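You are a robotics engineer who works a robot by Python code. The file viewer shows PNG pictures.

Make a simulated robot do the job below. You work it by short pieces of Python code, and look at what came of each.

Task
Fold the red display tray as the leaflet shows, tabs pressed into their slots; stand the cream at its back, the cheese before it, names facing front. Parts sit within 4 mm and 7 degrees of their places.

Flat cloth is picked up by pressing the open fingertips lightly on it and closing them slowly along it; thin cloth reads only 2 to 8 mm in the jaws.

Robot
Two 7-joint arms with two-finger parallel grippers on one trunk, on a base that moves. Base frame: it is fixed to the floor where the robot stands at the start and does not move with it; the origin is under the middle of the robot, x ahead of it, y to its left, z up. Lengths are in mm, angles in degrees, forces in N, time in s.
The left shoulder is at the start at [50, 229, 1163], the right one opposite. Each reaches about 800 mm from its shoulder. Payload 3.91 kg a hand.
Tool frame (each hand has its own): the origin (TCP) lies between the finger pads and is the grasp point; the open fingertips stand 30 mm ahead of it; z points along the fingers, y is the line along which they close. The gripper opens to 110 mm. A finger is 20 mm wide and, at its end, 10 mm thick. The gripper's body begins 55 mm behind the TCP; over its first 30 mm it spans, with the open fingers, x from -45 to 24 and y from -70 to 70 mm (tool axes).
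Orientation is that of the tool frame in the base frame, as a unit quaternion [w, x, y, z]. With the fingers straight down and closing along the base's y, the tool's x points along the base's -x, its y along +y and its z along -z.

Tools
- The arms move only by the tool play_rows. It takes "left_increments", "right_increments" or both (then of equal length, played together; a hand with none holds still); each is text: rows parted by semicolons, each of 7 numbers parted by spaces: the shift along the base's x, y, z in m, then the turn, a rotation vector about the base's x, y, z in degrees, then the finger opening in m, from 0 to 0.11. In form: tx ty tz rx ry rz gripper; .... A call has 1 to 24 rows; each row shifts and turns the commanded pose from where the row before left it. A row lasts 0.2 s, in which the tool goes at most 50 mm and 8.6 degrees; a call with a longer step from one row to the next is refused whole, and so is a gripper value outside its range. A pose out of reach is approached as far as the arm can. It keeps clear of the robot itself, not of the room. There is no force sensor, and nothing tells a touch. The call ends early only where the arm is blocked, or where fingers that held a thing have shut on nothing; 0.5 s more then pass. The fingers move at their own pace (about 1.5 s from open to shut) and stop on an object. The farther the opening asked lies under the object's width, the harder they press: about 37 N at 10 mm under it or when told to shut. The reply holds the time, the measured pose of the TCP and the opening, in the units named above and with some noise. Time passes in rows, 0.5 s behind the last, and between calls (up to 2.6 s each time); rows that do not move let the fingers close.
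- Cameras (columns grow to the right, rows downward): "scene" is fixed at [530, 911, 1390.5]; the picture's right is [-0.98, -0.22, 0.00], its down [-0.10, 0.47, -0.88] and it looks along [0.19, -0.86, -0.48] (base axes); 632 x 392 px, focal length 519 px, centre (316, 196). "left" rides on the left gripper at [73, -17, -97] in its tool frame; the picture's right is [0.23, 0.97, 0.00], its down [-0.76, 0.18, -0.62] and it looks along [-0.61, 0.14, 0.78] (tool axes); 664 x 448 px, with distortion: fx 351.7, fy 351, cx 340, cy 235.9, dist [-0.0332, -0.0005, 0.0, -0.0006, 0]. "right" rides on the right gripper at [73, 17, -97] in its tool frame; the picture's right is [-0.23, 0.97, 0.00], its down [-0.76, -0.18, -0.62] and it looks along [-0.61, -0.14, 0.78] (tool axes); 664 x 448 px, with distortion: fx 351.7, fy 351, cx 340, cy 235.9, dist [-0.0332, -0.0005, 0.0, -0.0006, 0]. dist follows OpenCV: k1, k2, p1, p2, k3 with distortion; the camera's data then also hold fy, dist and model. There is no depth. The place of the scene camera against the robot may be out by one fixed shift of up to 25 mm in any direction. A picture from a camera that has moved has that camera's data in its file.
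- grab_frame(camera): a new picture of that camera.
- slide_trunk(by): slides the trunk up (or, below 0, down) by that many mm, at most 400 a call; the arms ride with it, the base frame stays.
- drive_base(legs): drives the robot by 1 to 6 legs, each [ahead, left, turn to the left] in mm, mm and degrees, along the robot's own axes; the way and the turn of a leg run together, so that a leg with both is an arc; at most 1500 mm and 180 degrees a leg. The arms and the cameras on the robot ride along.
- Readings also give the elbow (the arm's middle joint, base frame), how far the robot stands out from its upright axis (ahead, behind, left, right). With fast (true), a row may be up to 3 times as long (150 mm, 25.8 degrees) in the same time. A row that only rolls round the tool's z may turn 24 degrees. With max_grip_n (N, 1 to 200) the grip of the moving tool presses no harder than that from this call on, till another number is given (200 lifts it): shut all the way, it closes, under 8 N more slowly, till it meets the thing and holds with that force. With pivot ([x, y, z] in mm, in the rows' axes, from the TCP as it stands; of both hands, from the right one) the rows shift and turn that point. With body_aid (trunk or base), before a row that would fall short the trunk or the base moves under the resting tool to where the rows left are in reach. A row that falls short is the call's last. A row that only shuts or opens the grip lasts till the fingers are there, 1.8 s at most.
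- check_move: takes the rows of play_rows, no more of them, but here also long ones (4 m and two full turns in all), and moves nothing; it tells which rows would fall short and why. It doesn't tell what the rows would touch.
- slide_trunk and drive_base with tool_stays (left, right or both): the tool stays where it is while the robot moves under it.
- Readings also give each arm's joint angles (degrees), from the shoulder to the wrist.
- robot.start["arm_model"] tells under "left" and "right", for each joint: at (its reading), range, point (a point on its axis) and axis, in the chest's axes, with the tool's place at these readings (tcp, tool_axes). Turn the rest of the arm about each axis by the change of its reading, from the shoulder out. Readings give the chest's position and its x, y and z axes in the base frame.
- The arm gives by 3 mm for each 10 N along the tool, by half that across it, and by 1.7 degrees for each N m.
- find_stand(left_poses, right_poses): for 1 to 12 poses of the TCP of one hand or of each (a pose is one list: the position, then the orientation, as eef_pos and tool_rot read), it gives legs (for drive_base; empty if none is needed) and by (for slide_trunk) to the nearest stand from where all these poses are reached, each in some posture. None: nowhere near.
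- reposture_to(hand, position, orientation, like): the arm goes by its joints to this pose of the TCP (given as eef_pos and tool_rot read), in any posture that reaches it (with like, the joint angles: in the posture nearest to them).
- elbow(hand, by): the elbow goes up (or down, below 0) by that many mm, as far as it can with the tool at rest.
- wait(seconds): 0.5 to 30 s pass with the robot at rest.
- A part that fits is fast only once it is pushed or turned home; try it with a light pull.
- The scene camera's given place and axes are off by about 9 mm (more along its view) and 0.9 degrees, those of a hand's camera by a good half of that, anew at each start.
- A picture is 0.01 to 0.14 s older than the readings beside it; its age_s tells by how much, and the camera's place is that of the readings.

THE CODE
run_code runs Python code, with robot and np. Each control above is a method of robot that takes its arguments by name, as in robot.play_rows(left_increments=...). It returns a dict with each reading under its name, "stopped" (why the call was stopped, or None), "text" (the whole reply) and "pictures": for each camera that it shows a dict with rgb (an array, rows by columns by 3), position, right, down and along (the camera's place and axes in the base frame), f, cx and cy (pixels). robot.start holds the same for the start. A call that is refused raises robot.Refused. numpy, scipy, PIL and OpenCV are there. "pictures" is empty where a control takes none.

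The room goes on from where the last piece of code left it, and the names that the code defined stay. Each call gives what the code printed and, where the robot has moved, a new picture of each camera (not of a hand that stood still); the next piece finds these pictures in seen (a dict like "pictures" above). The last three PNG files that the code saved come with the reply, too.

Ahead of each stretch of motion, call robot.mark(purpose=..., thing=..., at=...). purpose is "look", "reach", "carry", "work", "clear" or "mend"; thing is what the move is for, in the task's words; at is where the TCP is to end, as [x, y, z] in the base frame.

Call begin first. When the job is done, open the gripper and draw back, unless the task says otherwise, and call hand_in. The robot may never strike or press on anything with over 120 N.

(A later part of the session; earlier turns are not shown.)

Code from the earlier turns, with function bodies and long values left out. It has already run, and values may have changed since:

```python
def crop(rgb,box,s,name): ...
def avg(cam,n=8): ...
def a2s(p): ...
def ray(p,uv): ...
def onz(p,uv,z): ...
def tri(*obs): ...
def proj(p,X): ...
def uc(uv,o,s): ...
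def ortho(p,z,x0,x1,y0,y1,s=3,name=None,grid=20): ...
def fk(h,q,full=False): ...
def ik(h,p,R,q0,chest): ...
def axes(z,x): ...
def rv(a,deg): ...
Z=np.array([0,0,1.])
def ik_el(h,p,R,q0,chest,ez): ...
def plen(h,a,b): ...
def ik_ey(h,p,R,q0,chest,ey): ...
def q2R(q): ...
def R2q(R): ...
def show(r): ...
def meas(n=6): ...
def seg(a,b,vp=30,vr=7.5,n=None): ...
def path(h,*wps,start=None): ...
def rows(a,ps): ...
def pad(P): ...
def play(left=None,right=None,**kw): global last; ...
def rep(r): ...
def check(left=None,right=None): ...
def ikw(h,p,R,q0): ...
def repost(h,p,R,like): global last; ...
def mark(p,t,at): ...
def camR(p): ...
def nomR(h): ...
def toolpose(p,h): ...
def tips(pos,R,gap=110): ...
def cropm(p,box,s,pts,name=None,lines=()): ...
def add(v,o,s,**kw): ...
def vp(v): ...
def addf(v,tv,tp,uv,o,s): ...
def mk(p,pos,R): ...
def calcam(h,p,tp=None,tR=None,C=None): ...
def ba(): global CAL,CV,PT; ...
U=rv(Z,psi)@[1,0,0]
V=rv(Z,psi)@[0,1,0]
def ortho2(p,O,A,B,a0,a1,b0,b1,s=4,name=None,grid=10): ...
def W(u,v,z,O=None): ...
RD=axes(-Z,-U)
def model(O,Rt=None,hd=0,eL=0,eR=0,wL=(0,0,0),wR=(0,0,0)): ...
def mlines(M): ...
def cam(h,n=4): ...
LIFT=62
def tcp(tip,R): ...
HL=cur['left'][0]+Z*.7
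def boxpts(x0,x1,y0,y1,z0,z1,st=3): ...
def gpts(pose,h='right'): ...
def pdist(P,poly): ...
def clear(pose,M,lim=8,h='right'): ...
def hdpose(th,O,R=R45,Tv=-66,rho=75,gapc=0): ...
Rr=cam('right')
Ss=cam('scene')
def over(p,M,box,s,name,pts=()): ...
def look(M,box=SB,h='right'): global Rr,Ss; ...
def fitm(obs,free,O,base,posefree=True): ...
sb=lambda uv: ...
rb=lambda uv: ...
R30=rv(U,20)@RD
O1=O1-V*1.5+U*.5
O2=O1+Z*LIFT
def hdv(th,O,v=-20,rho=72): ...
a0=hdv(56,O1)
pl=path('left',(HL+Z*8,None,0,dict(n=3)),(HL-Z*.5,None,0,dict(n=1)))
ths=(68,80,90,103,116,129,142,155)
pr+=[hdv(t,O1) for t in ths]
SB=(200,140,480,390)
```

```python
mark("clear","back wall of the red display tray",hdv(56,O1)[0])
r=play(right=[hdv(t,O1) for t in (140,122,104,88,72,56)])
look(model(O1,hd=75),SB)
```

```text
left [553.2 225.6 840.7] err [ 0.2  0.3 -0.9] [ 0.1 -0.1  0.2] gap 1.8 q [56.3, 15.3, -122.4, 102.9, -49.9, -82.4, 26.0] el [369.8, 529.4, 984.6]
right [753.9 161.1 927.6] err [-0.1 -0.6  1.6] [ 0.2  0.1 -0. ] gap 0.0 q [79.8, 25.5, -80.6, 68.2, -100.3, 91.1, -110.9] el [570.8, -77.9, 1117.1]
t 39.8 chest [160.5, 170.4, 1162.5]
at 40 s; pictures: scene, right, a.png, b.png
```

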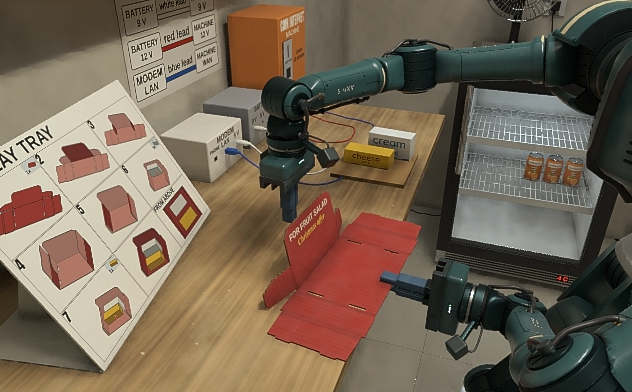

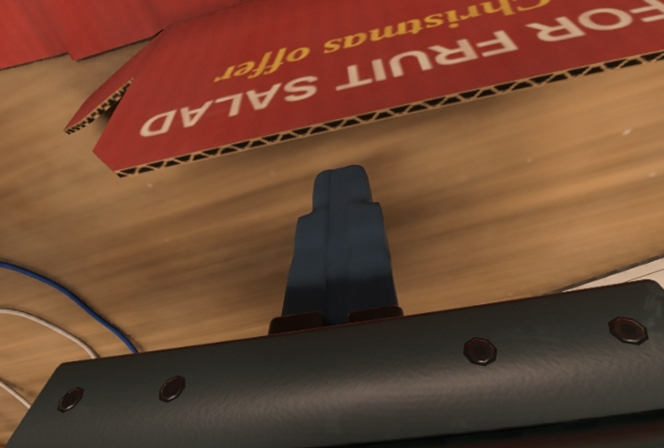

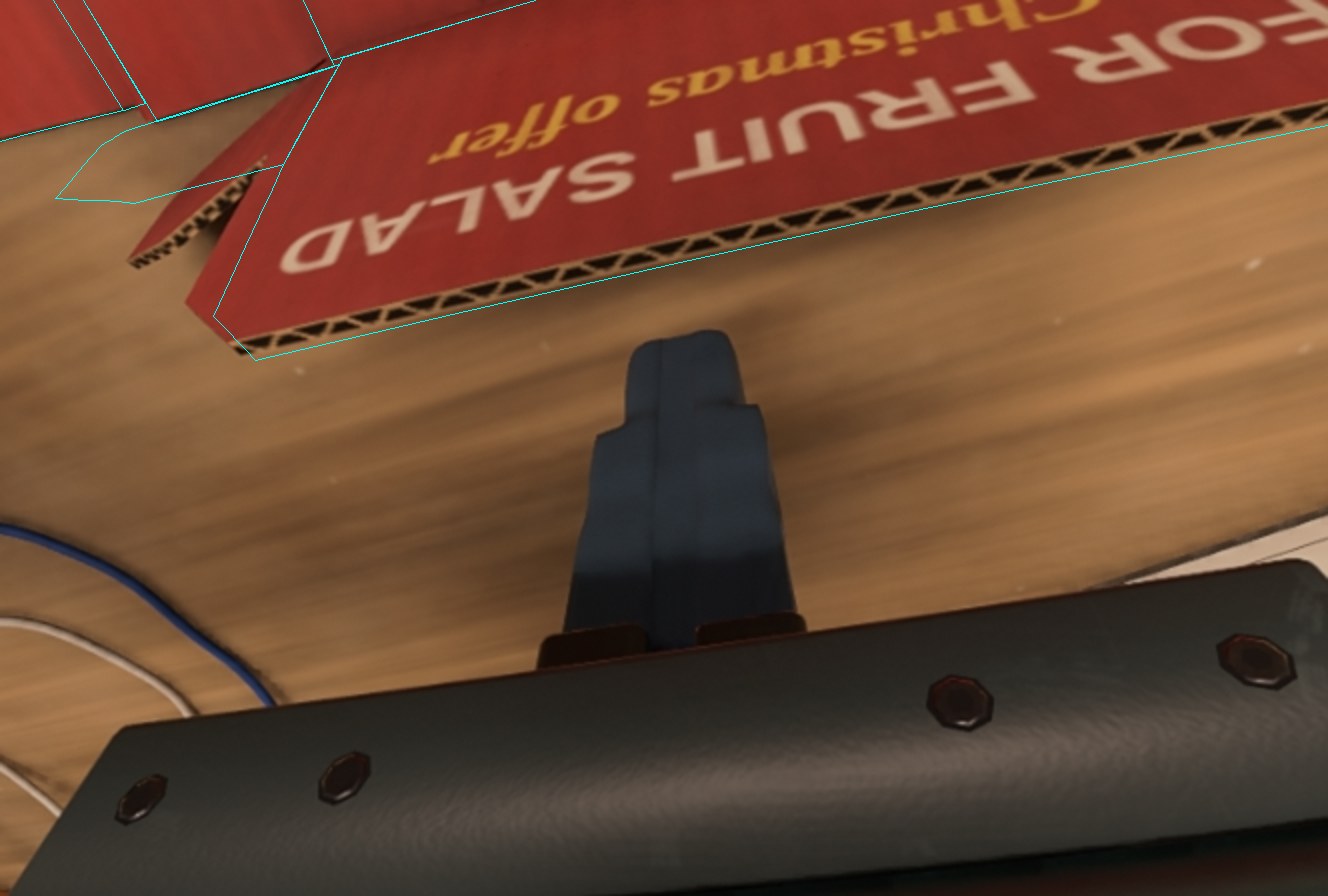

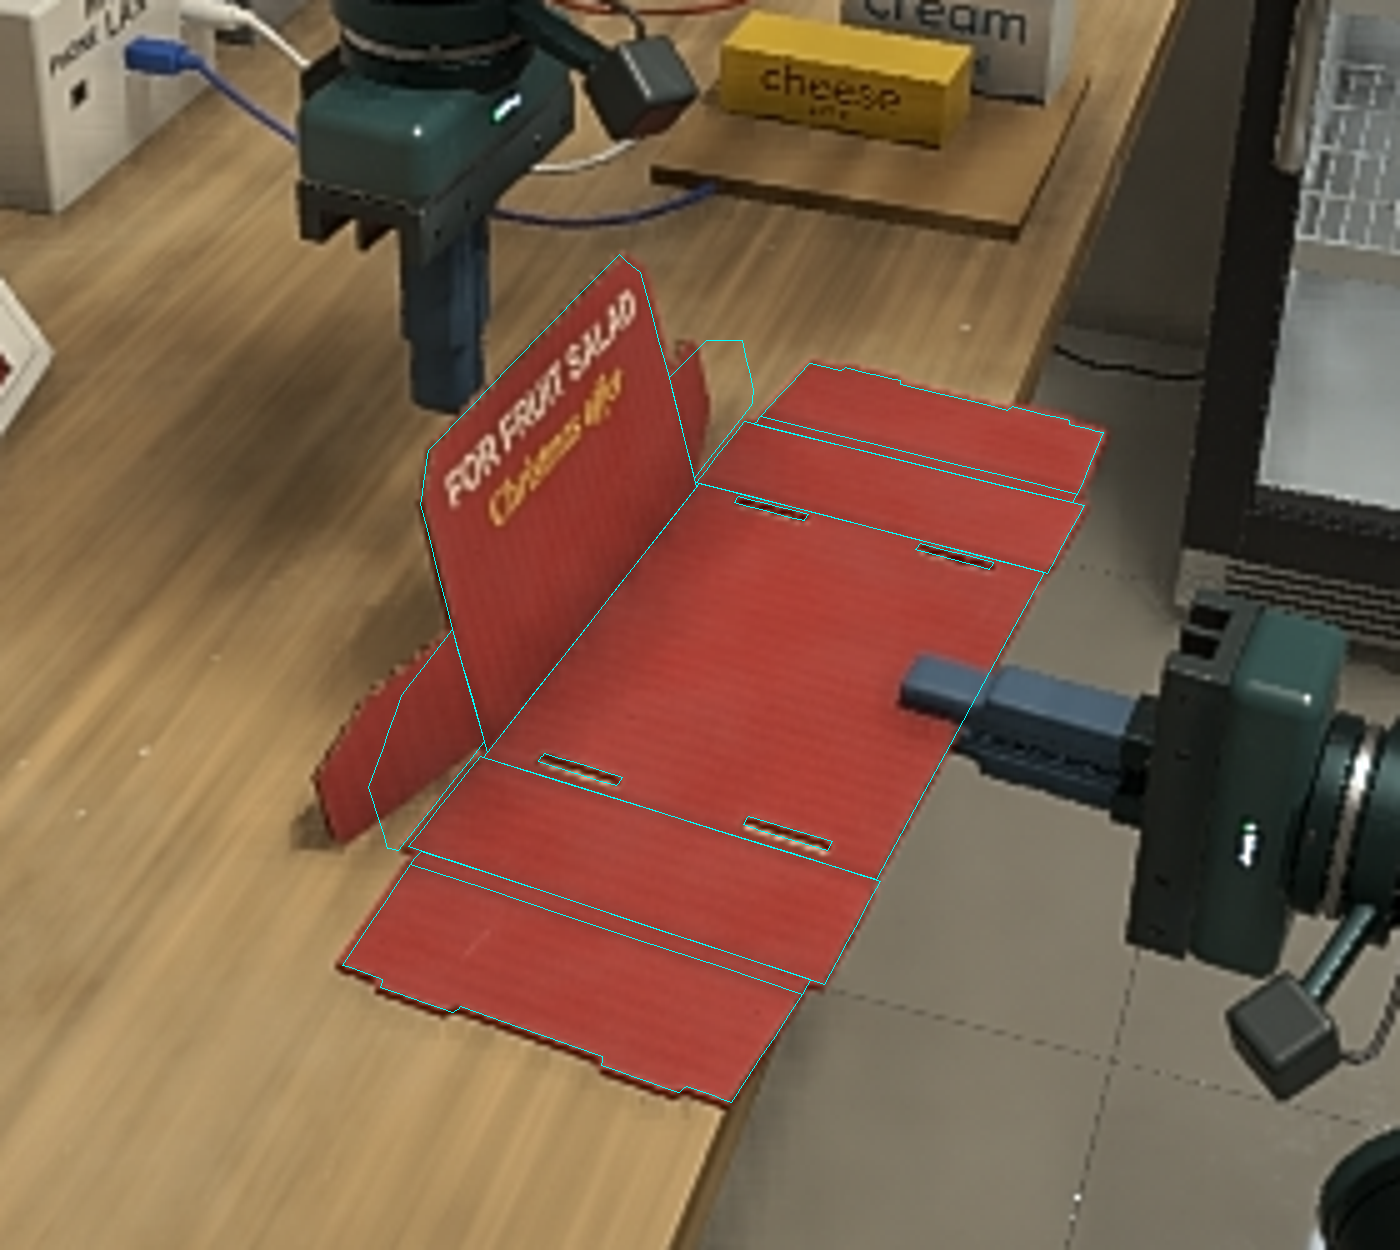

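```python
M=fitm([(Rr,'hd',2,rb((190,306))),(Rr,'hd',3,rb((238,348))),(Rr,'eR',3,rb((131,266))),(Rr,'eR',5,rb((266,160))),(Ss,'hd',4,sb((429,450))),(Ss,'hd',3,sb((624,252))),(Ss,'eL',3,sb((313,780))),(Ss,'eL',2,sb((330,838))),(Ss,'eR',3,sb((697,341))),(Ss,'iL',2,sb((337,966))),(Ss,'iR',11,sb((1108,432))),(Ss,'iL',11,sb((733,1104)))],['hd','eL','eR'],O1,dict(hd=75,eL=-20,eR=-20))
fitm([(Ss,'hd',4,sb((775,668))),(Ss,'hd',5,sb((728,704))),(Ss,'hd',3,sb((922,443))),(Ss,'eL',2,sb((377,751))),(Ss,'iL',2,sb((341,968))),(Ss,'iR',11,sb((1111,432))),(Ss,'iL',11,sb((735,1106)))],['hd','eL'],O1,dict(hd=150,eL=-30))
over(Ss,M,(245,180,365,330),9,'a.png');cropm(Ss,(245,180,365,330),9,[],'b.png');
```

```text
pose [-0.4 -2.  -1.1 -0.6  0.  -0.6] {'hd': np.float64(75.6), 'eL': np.float64(-21.7), 'eR': np.float64(-20.2)} res [ 1.9  0.2 -1.6  0.5 -0.4  0.6  1.1 -1.3  0.7  0.4  0.4  0.3  0.4 -1.3  0.8 -1.  -0.2  0.2  1.1 -0.1  0.4 -0.4 -1.   0.2]
pose [-1.6  0.4  0.4 -0.1 -0.  -0.1] {'hd': np.float64(149.7), 'eL': np.float64(-34.7)} res [-0.8  0.9 -1.1 -0.6  0.4  0.1  0.7 -0.1  0.8 -0.3 -0.6  0.1 -0.  -0.2]
at 40 s; pictures: a.png, b.png
```

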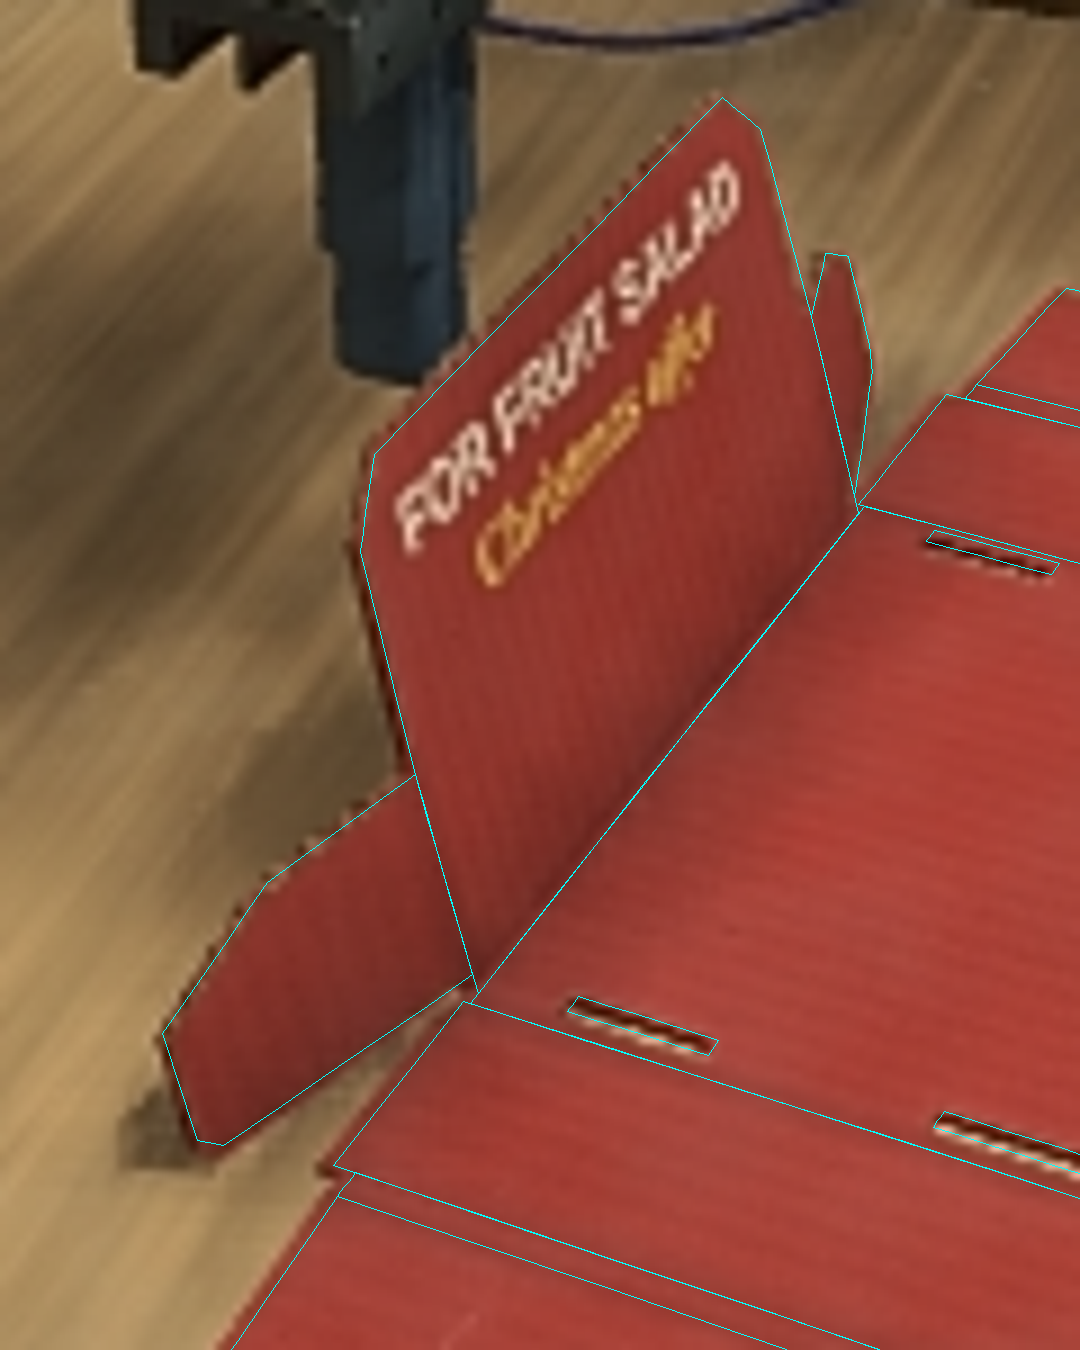

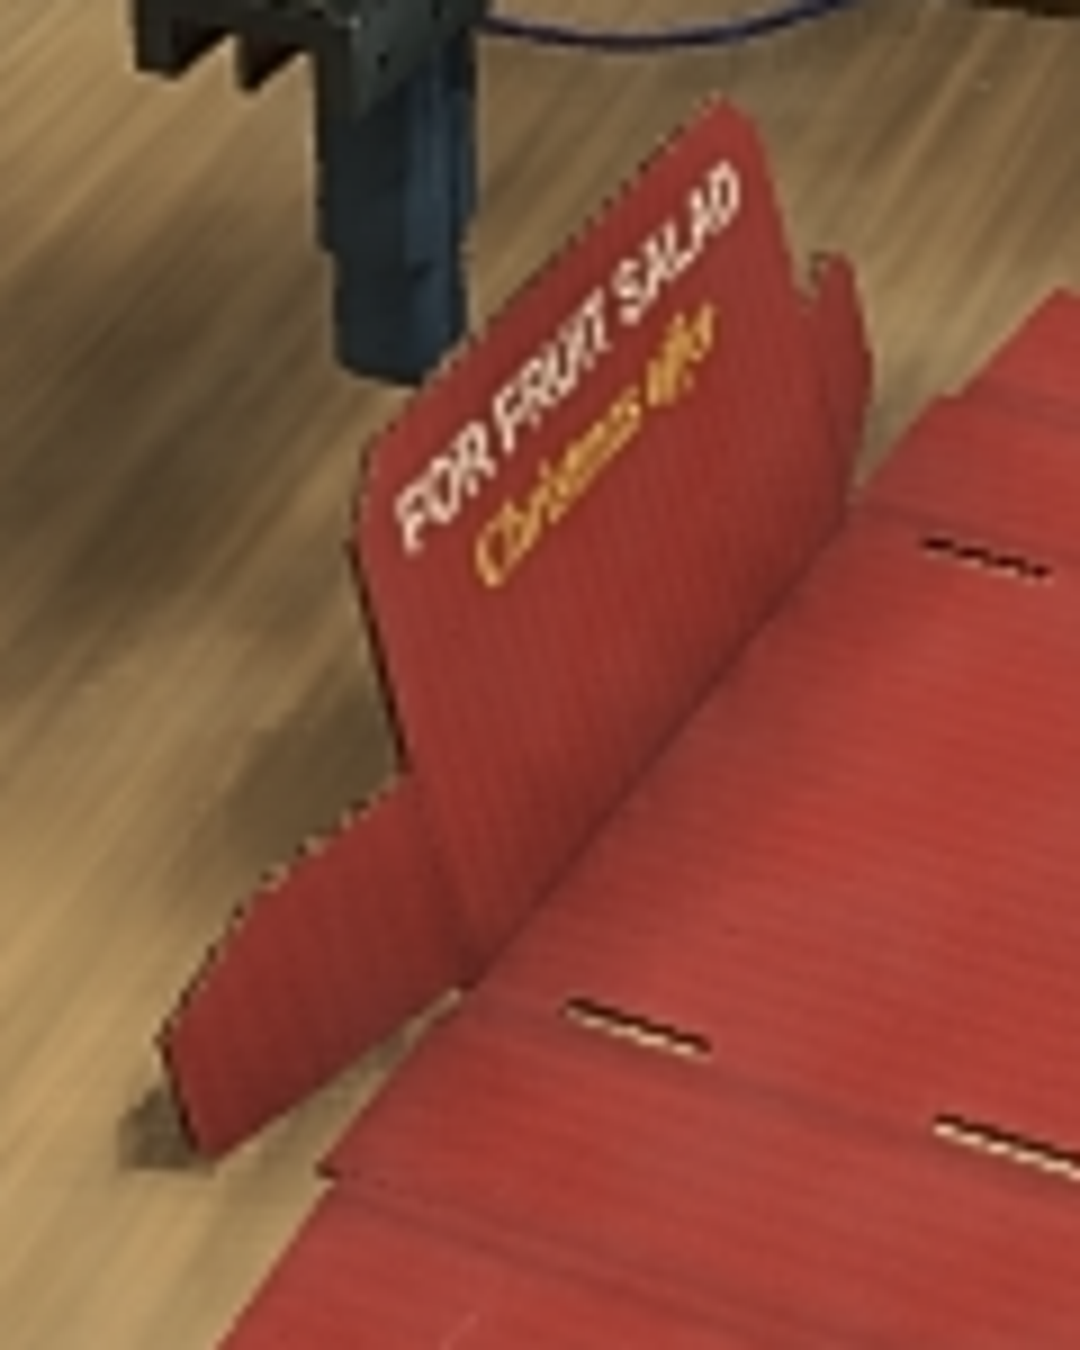

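```python
def earpose(ph,s,O,hd=76,rho=42,h=21,gapc=0,R=RD):
    t=np.radians(hd);a=U*np.cos(t)+Z*np.sin(t);nh=-U*np.sin(t)+Z*np.cos(t);p=np.radians(ph)
    e=s*V*np.cos(p)+nh*np.sin(p);n=-s*V*np.sin(p)+nh*np.cos(p);c=W(66,85*s,0,O)
    pos=tcp(c+e*rho+a*h,R);G=gpts([pos,R,0]);P=np.vstack([G['f+'],G['f-']])-c;P=P[P@a<42]
    pos=pos-n*((P@n).max()+1.5+gapc);pos[2]=max(pos[2],O[2]+30+21)
    return [pos,R,0]
phs=(-10,15,40,65,90,112,132,150)
pr=path('right',earpose(-25,-1,O1,gapc=6)+[dict(n=4)])+[earpose(p,-1,O1) for p in phs]
for b,t in zip(pr,(-21,)*4+phs): print(t,(b[0]-O1)@np.stack([U,V,Z],1),clear(b,model(O1,hd=76,eR=t,eL=-21),10))
mark("work","right ear of the red display tray",pr[-1][0])
r=play(right=pr)
look(model(O1,hd=72,eR=150,eL=-21),SB)
```

```text
-21 [128.6 -43.   76.2] {}
-21 [122.8 -66.1  67.8] {}
-21 [116.9 -89.1  59.4] {}
-21 [ 111.  -112.2   51. ] {'f-/eR': 9.4, 'body/hd': 6.0}
-10 [  95.8 -123.1   51. ] {'f+/eR': 1.8, 'f-/eR': 1.3, 'body/hd': 5.8}
15 [  78.4 -130.5   51. ] {'f+/eR': -0.1, 'f-/eR': 3.4, 'body/hd': 5.7}
40 [  59.6 -129.9   53.2] {'f+/eR': 0.6, 'f-/eR': 7.5, 'body/hd': 7.9}
65 [  41.2 -118.3   57.8] {'f+/eR': 0.7, 'f-/eR': 9.9}
90 [ 30.3 -96.5  60.5] {'f+/eR': -0.0, 'f-/eR': 10.0}
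112 [ 28.1 -82.6  61.1] {'f+/eR': -0.0, 'f-/eR': 9.3}
132 [ 30.8 -68.4  60.4] {'f+/eR': -0.0, 'f-/eR': 7.4}
150 [ 38.2 -56.1  58.6] {'f+/eR': -0.0, 'f-/eR': 5.0}
left [553.2 225.6 840.6] err [ 0.2  0.3 -1. ] [ 0.1 -0.   0.3] gap 1.8 q [56.2, 15.3, -122.3, 102.9, -49.9, -82.6, 25.9] el [369.8, 529.4, 984.6]
right [651.5 147.8 901.2] err [-0.6  0.3  1.2] [ 0.1 -0.  -0. ] gap 0.0 q [74.0, 36.4, -81.6, 97.5, -102.9, 90.5, -92.6] el [555.6, -136.9, 1092.1]
t 42.7 chest [160.5, 170.4, 1162.4]
at 43 s; pictures: scene, right, a.png, b.png
```

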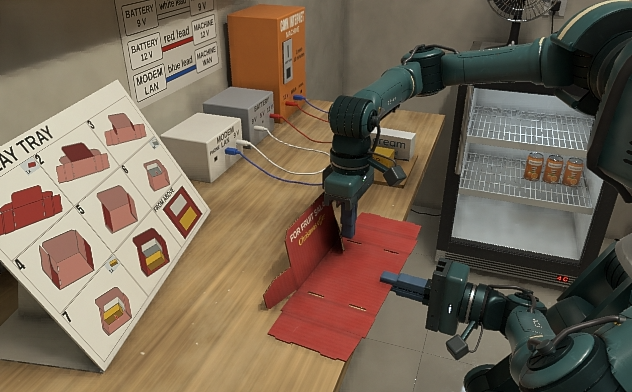

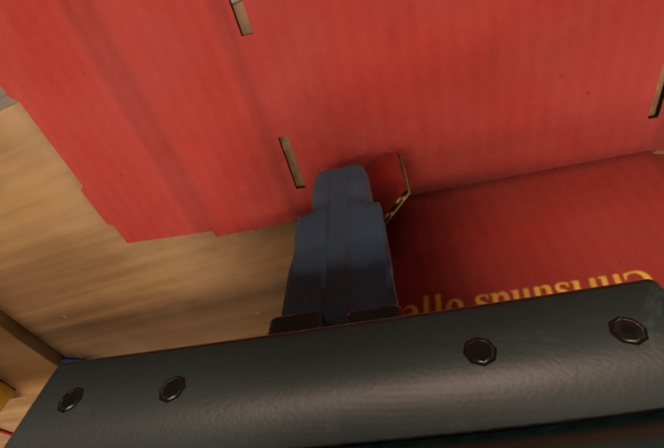

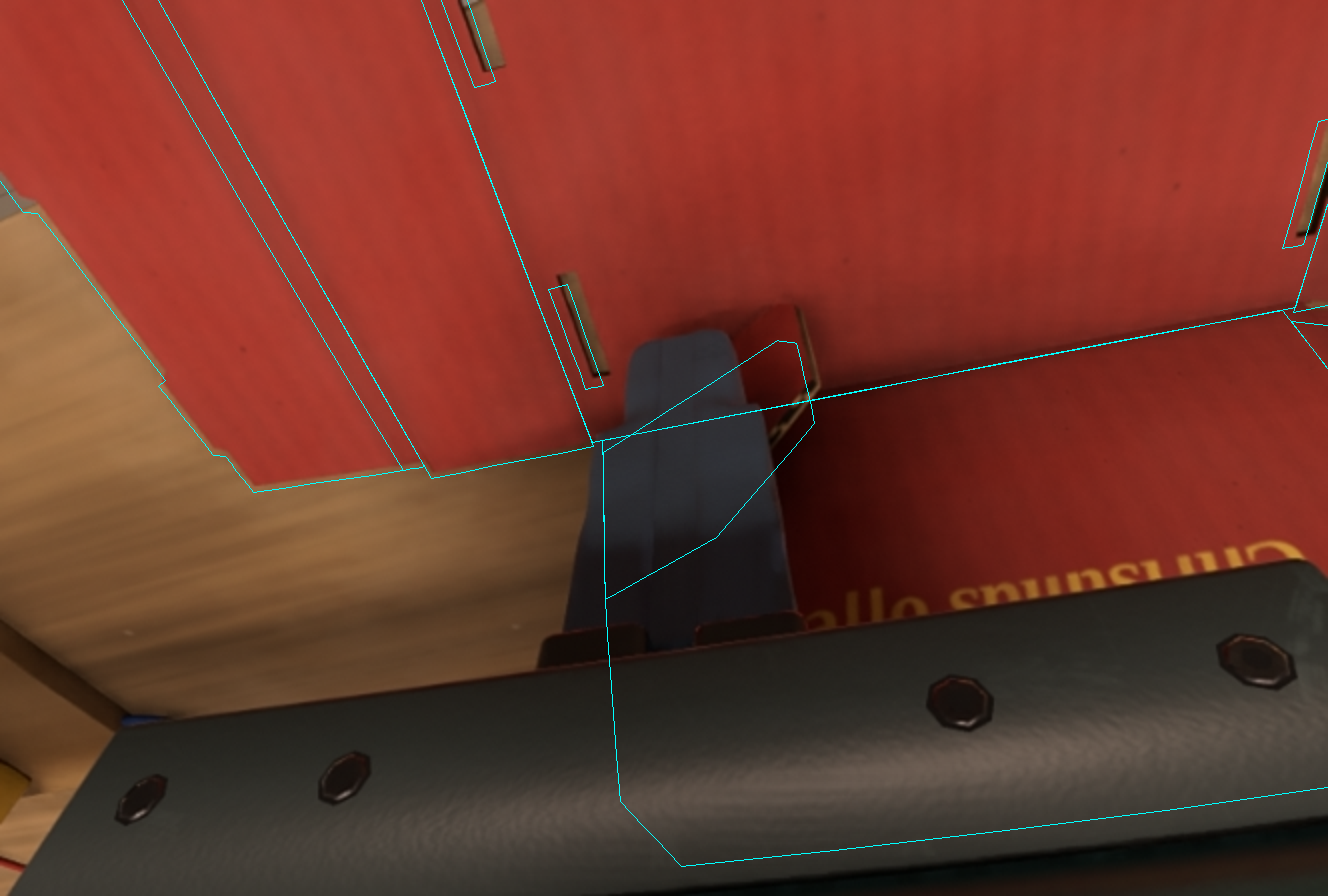

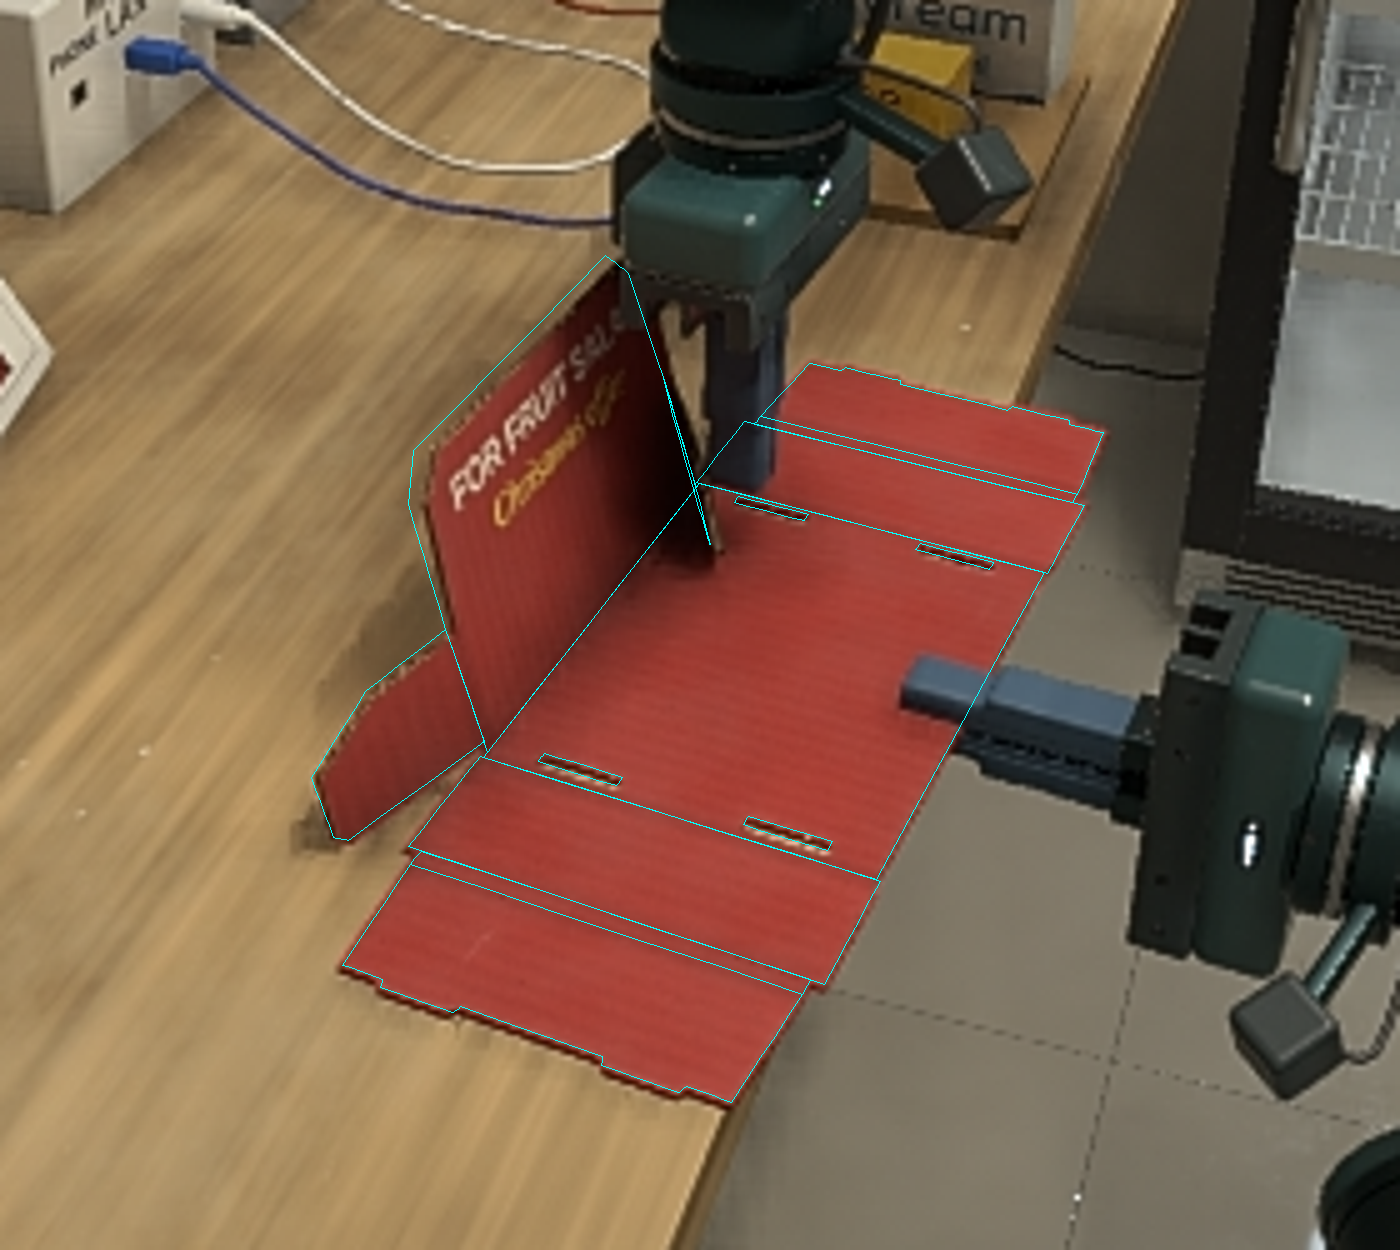

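```python
r=play(right=[earpose(p,-1,O1) for p in (160,168)])
look(model(O1,hd=76,eR=165,eL=-21),SB)
```

```text
left [553.3 225.6 840.6] err [ 0.3  0.3 -1. ] [ 0.1 -0.1  0.2] gap 1.8 q [56.2, 15.3, -122.4, 102.9, -49.9, -82.5, 26.0] el [369.8, 529.4, 984.6]
right [664.6 155.5 897.4] err [-1.3  1.4  0.4] [ 0.1 -0.  -0. ] gap 0.0 q [74.1, 34.3, -81.7, 93.2, -103.1, 89.9, -94.8] el [556.8, -126.5, 1093.4]
t 43.6 chest [160.6, 170.4, 1162.4]
at 44 s; pictures: scene, right, a.png, b.png
```

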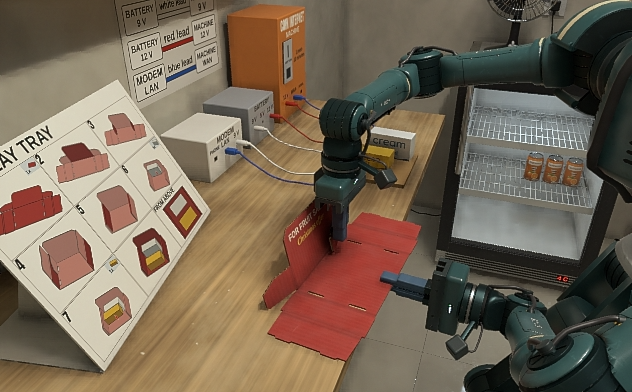

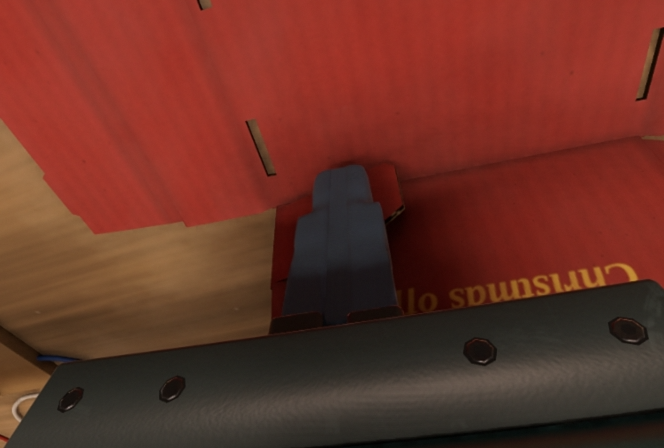

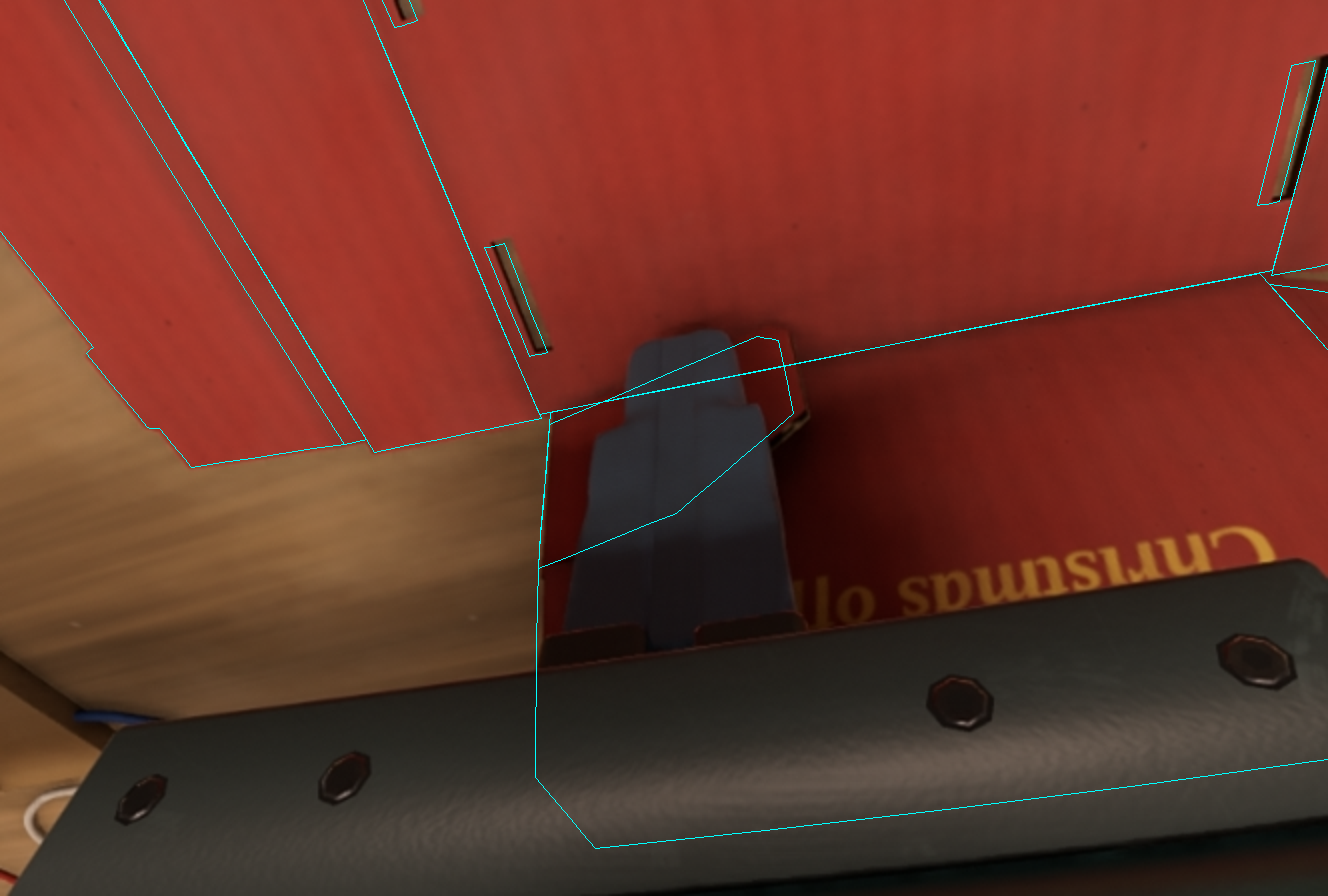

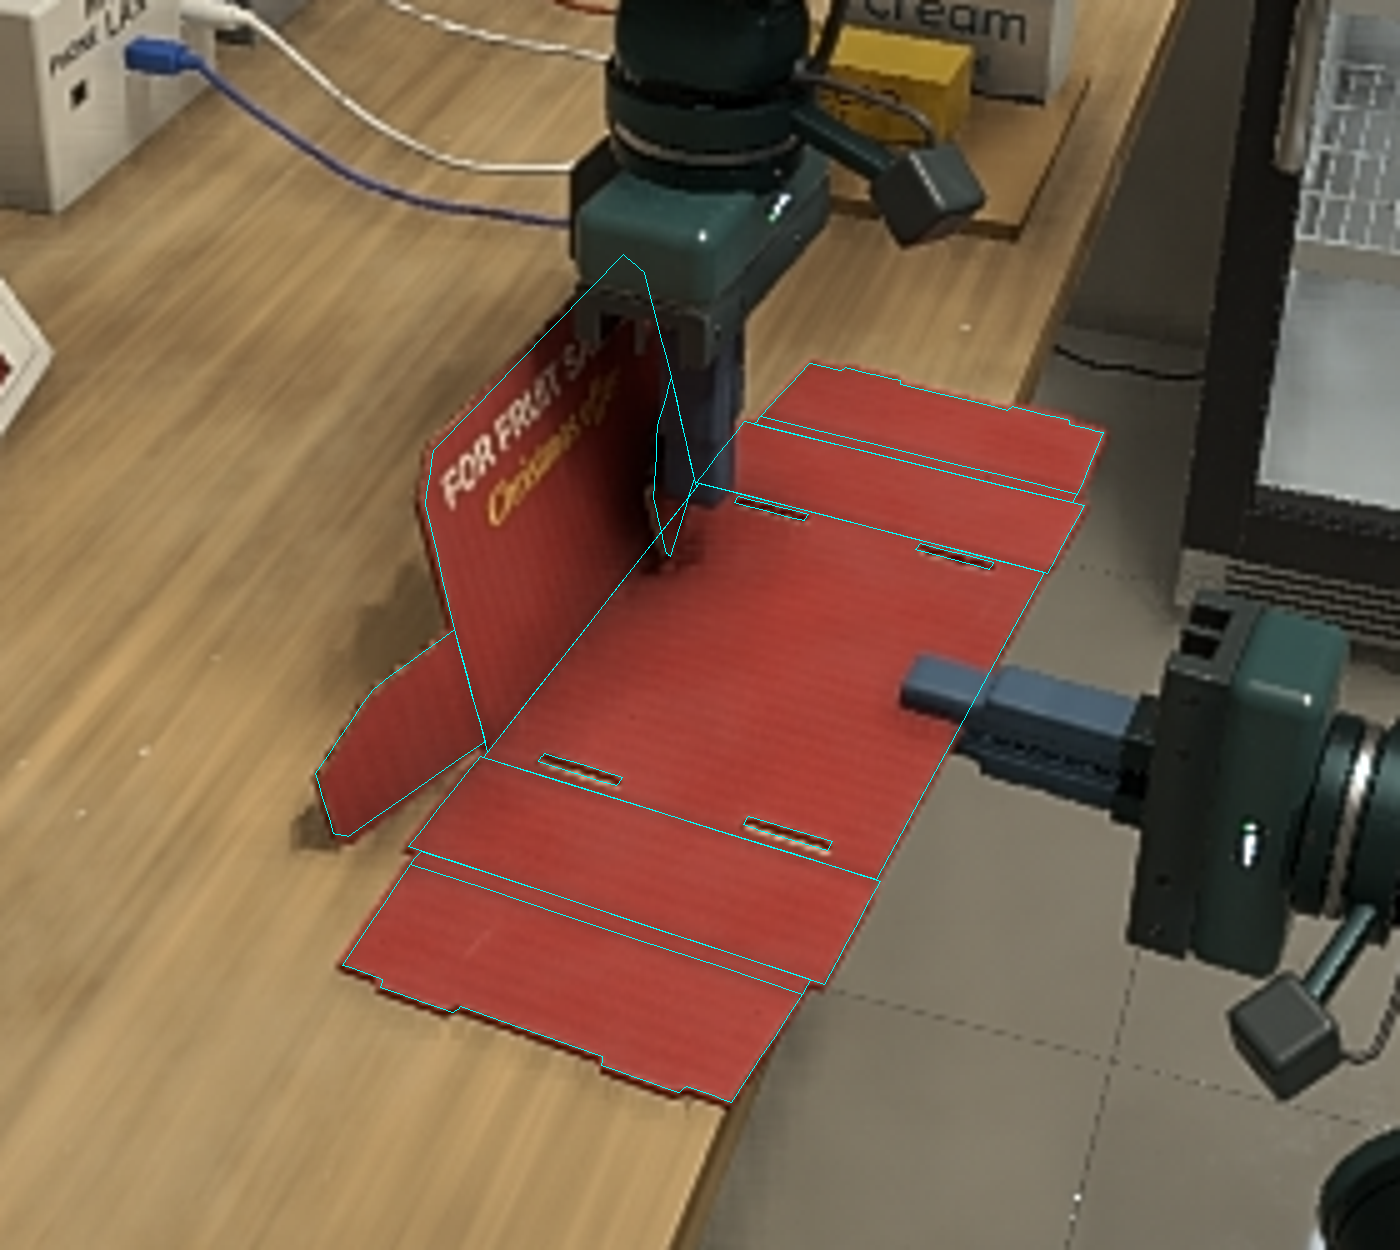

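```python
def up(p,dz): return [p[0]+Z*dz,p[1],p[2]]
pr=[earpose(142,-1,O1),earpose(116,-1,O1),up(earpose(92,-1,O1),6),up(earpose(80,-1,O1),36)]
pr+=path('right',(W(30,100,98,O1),RD,0,dict(n=5)),(W(70,128,92,O1),RD,0,dict(n=2)),(W(112,120,84,O1),RD,0,dict(n=1)),earpose(-25,1,O1,gapc=6)+[dict(n=1)],start=pr[-1])
for b in pr: print((b[0]-O1)@np.stack([U,V,Z],1),clear(b,model(O1,hd=75,eR=85,eL=-21),10))
check(right=pr)
mark("reach","left ear of the red display tray",pr[-1][0])
r=play(right=pr)
look(model(O1,hd=75,eR=85,eL=-21),SB)
```

```text
[ 34.3 -61.3  59.5] {}
[ 28.2 -79.8  61.1] {'f+/eR': 6.7, 'f-/eR': -1.5}
[ 30.  -95.4  66.6] {'f+/eR': -1.5, 'f-/eR': 3.9}
[  33.3 -106.1   95.8] {}
[ 32.7 -64.9  96.2] {}
[ 32.  -23.7  96.7] {}
[31.3 17.6 97.1] {}
[30.7 58.8 97.6] {}
[ 30. 100.  98.] {}
[ 50. 114.  95.] {}
[ 70. 128.  92.] {}
[112. 120.  84.] {}
[111.  112.2  51. ] {'f+/eL': 8.8, 'body/hd': 6.0}
every row is in reach
left [553.1 225.6 840.6] err [ 0.1  0.3 -1. ] [-0.  -0.1  0.1] gap 1.8 q [56.3, 15.3, -122.4, 102.9, -50.0, -82.4, 26.0] el [369.8, 529.4, 984.6]
right [758.8 297.2 892.7] err [-1.1  1.4  0.3] [ 0.1 -0.  -0. ] gap 0.0 q [80.3, -5.1, -83.8, 29.1, -100.9, 84.9, -118.5] el [550.6, 86.6, 1112.1]
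t 46.7 chest [160.5, 170.5, 1162.4]
at 47 s; pictures: scene, right, a.png, b.png
```

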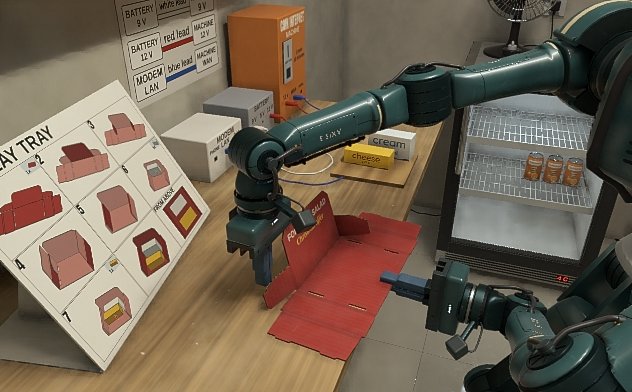

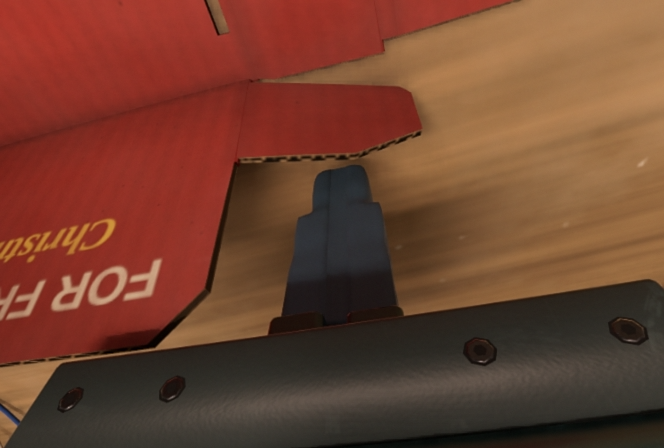

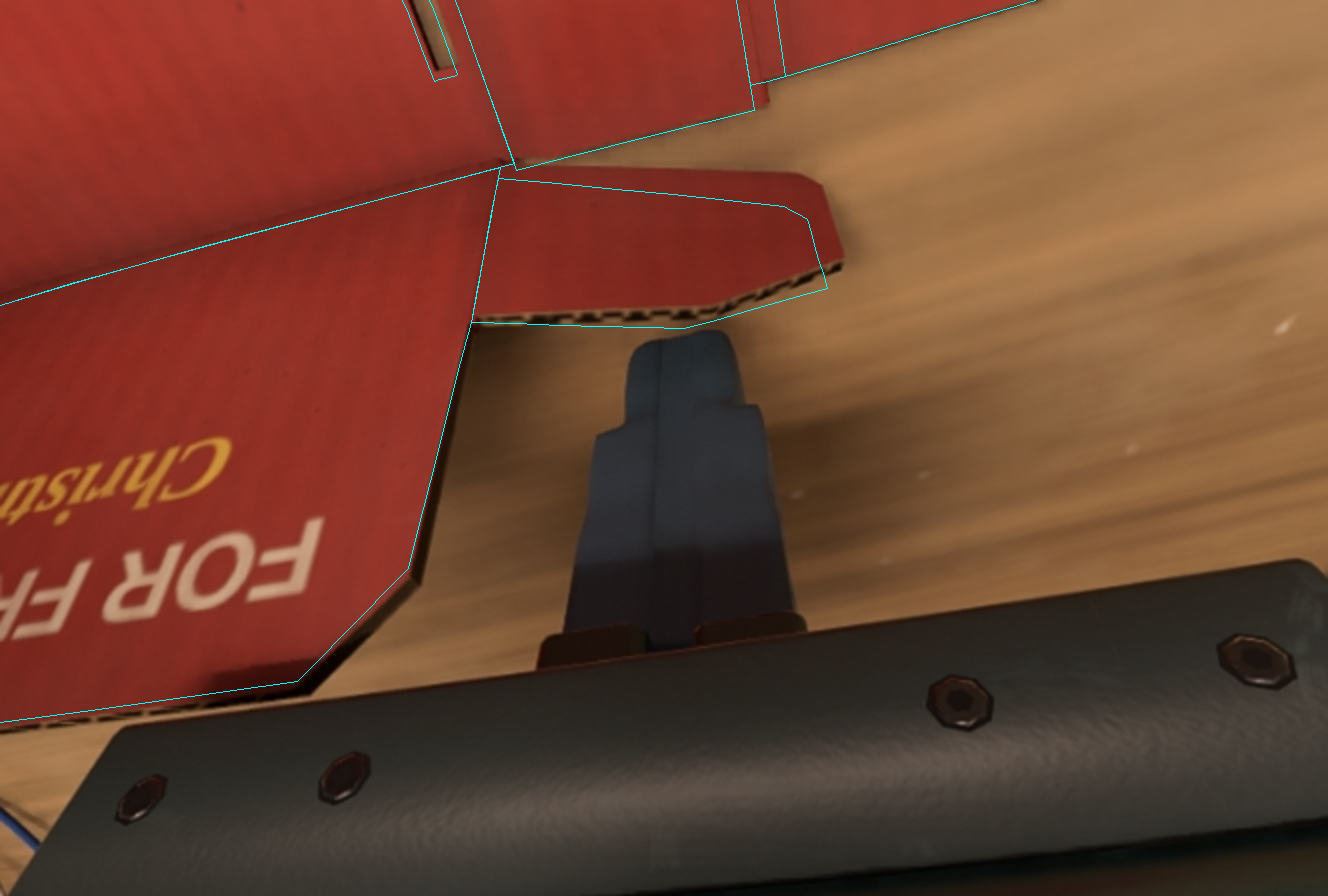

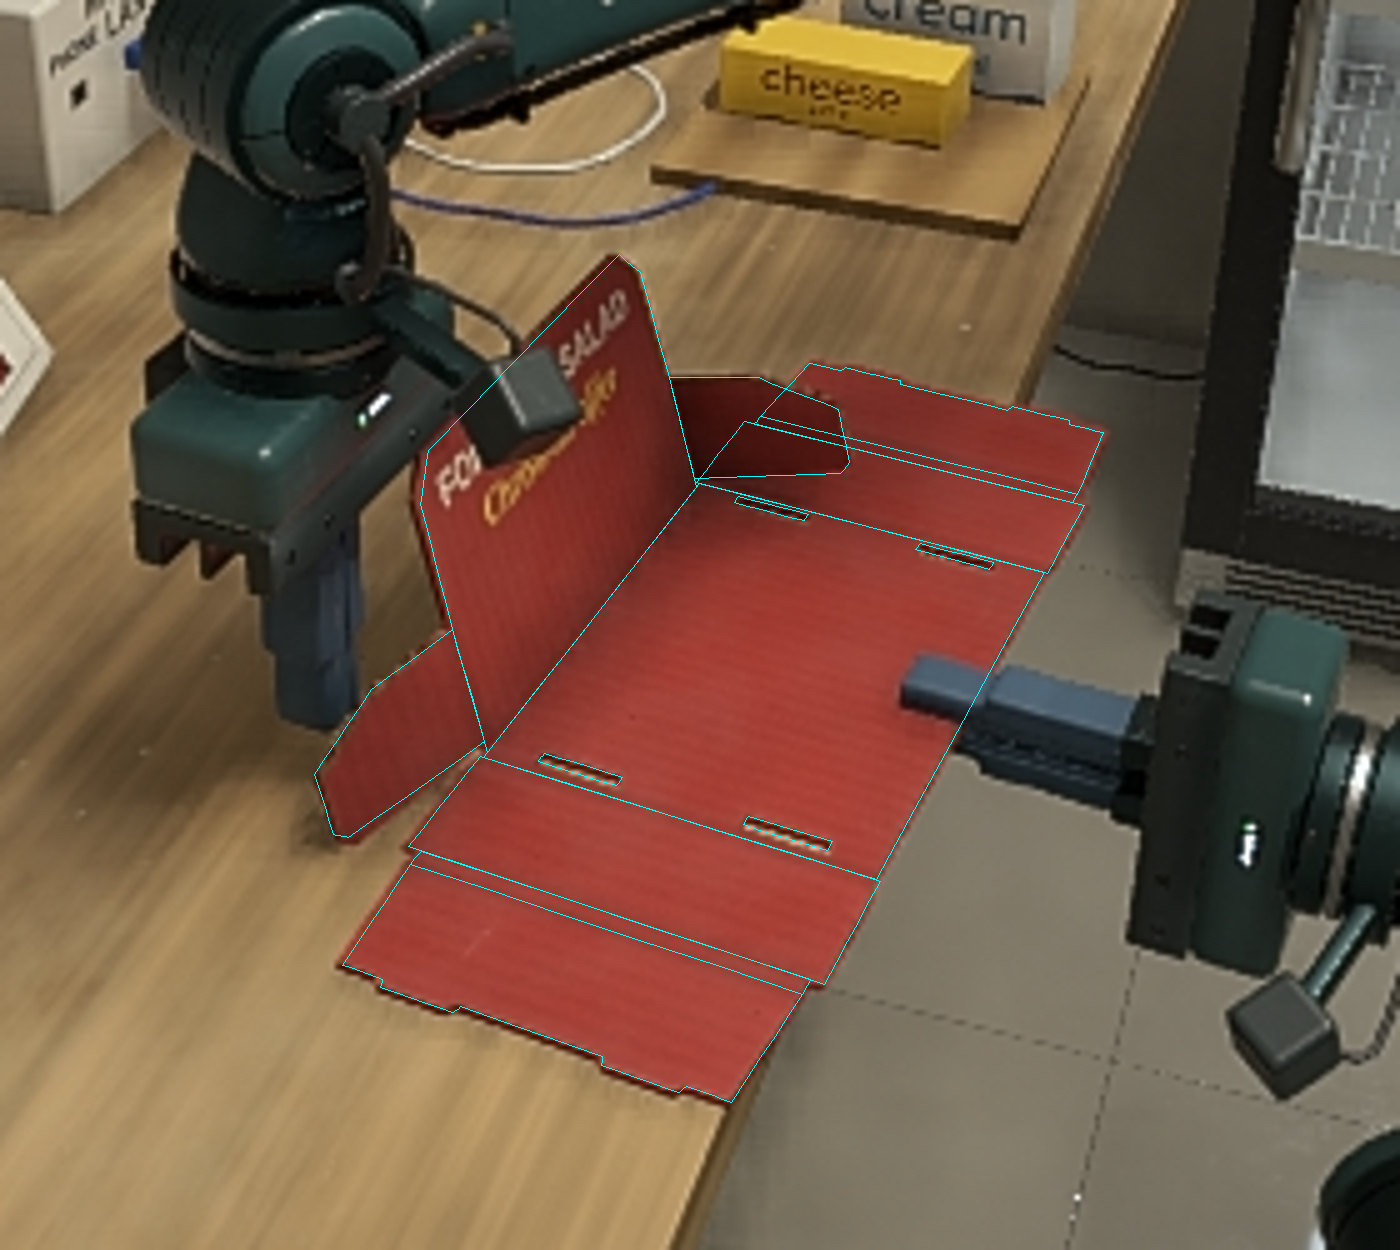

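```python
phs=(-10,15,40,65,90,112,132,150,162,171)
pr=[earpose(p,1,O1,hd=75) for p in phs]
mark("work","left ear of the red display tray",pr[-1][0])
r=play(right=pr)
look(model(O1,hd=72,eR=77,eL=165),SB)
```

```text
left [553.2 225.9 840.6] err [ 0.2  0.6 -1. ] [ 0.  0. -0.] gap 1.8 q [56.3, 15.4, -122.4, 103.1, -49.9, -82.3, 26.1] el [370.9, 532.9, 983.8]
right [689.2 245.6 896.7] err [0.4 2.2 0.1] [ 0.1 -0.  -0. ] gap 0.0 q [78.0, 17.0, -85.0, 73.4, -101.3, 88.0, -96.5] el [571.6, -33.2, 1102.4]
t 49.1 chest [160.6, 170.4, 1162.3]
at 49 s; pictures: scene, right, a.png, b.png
```

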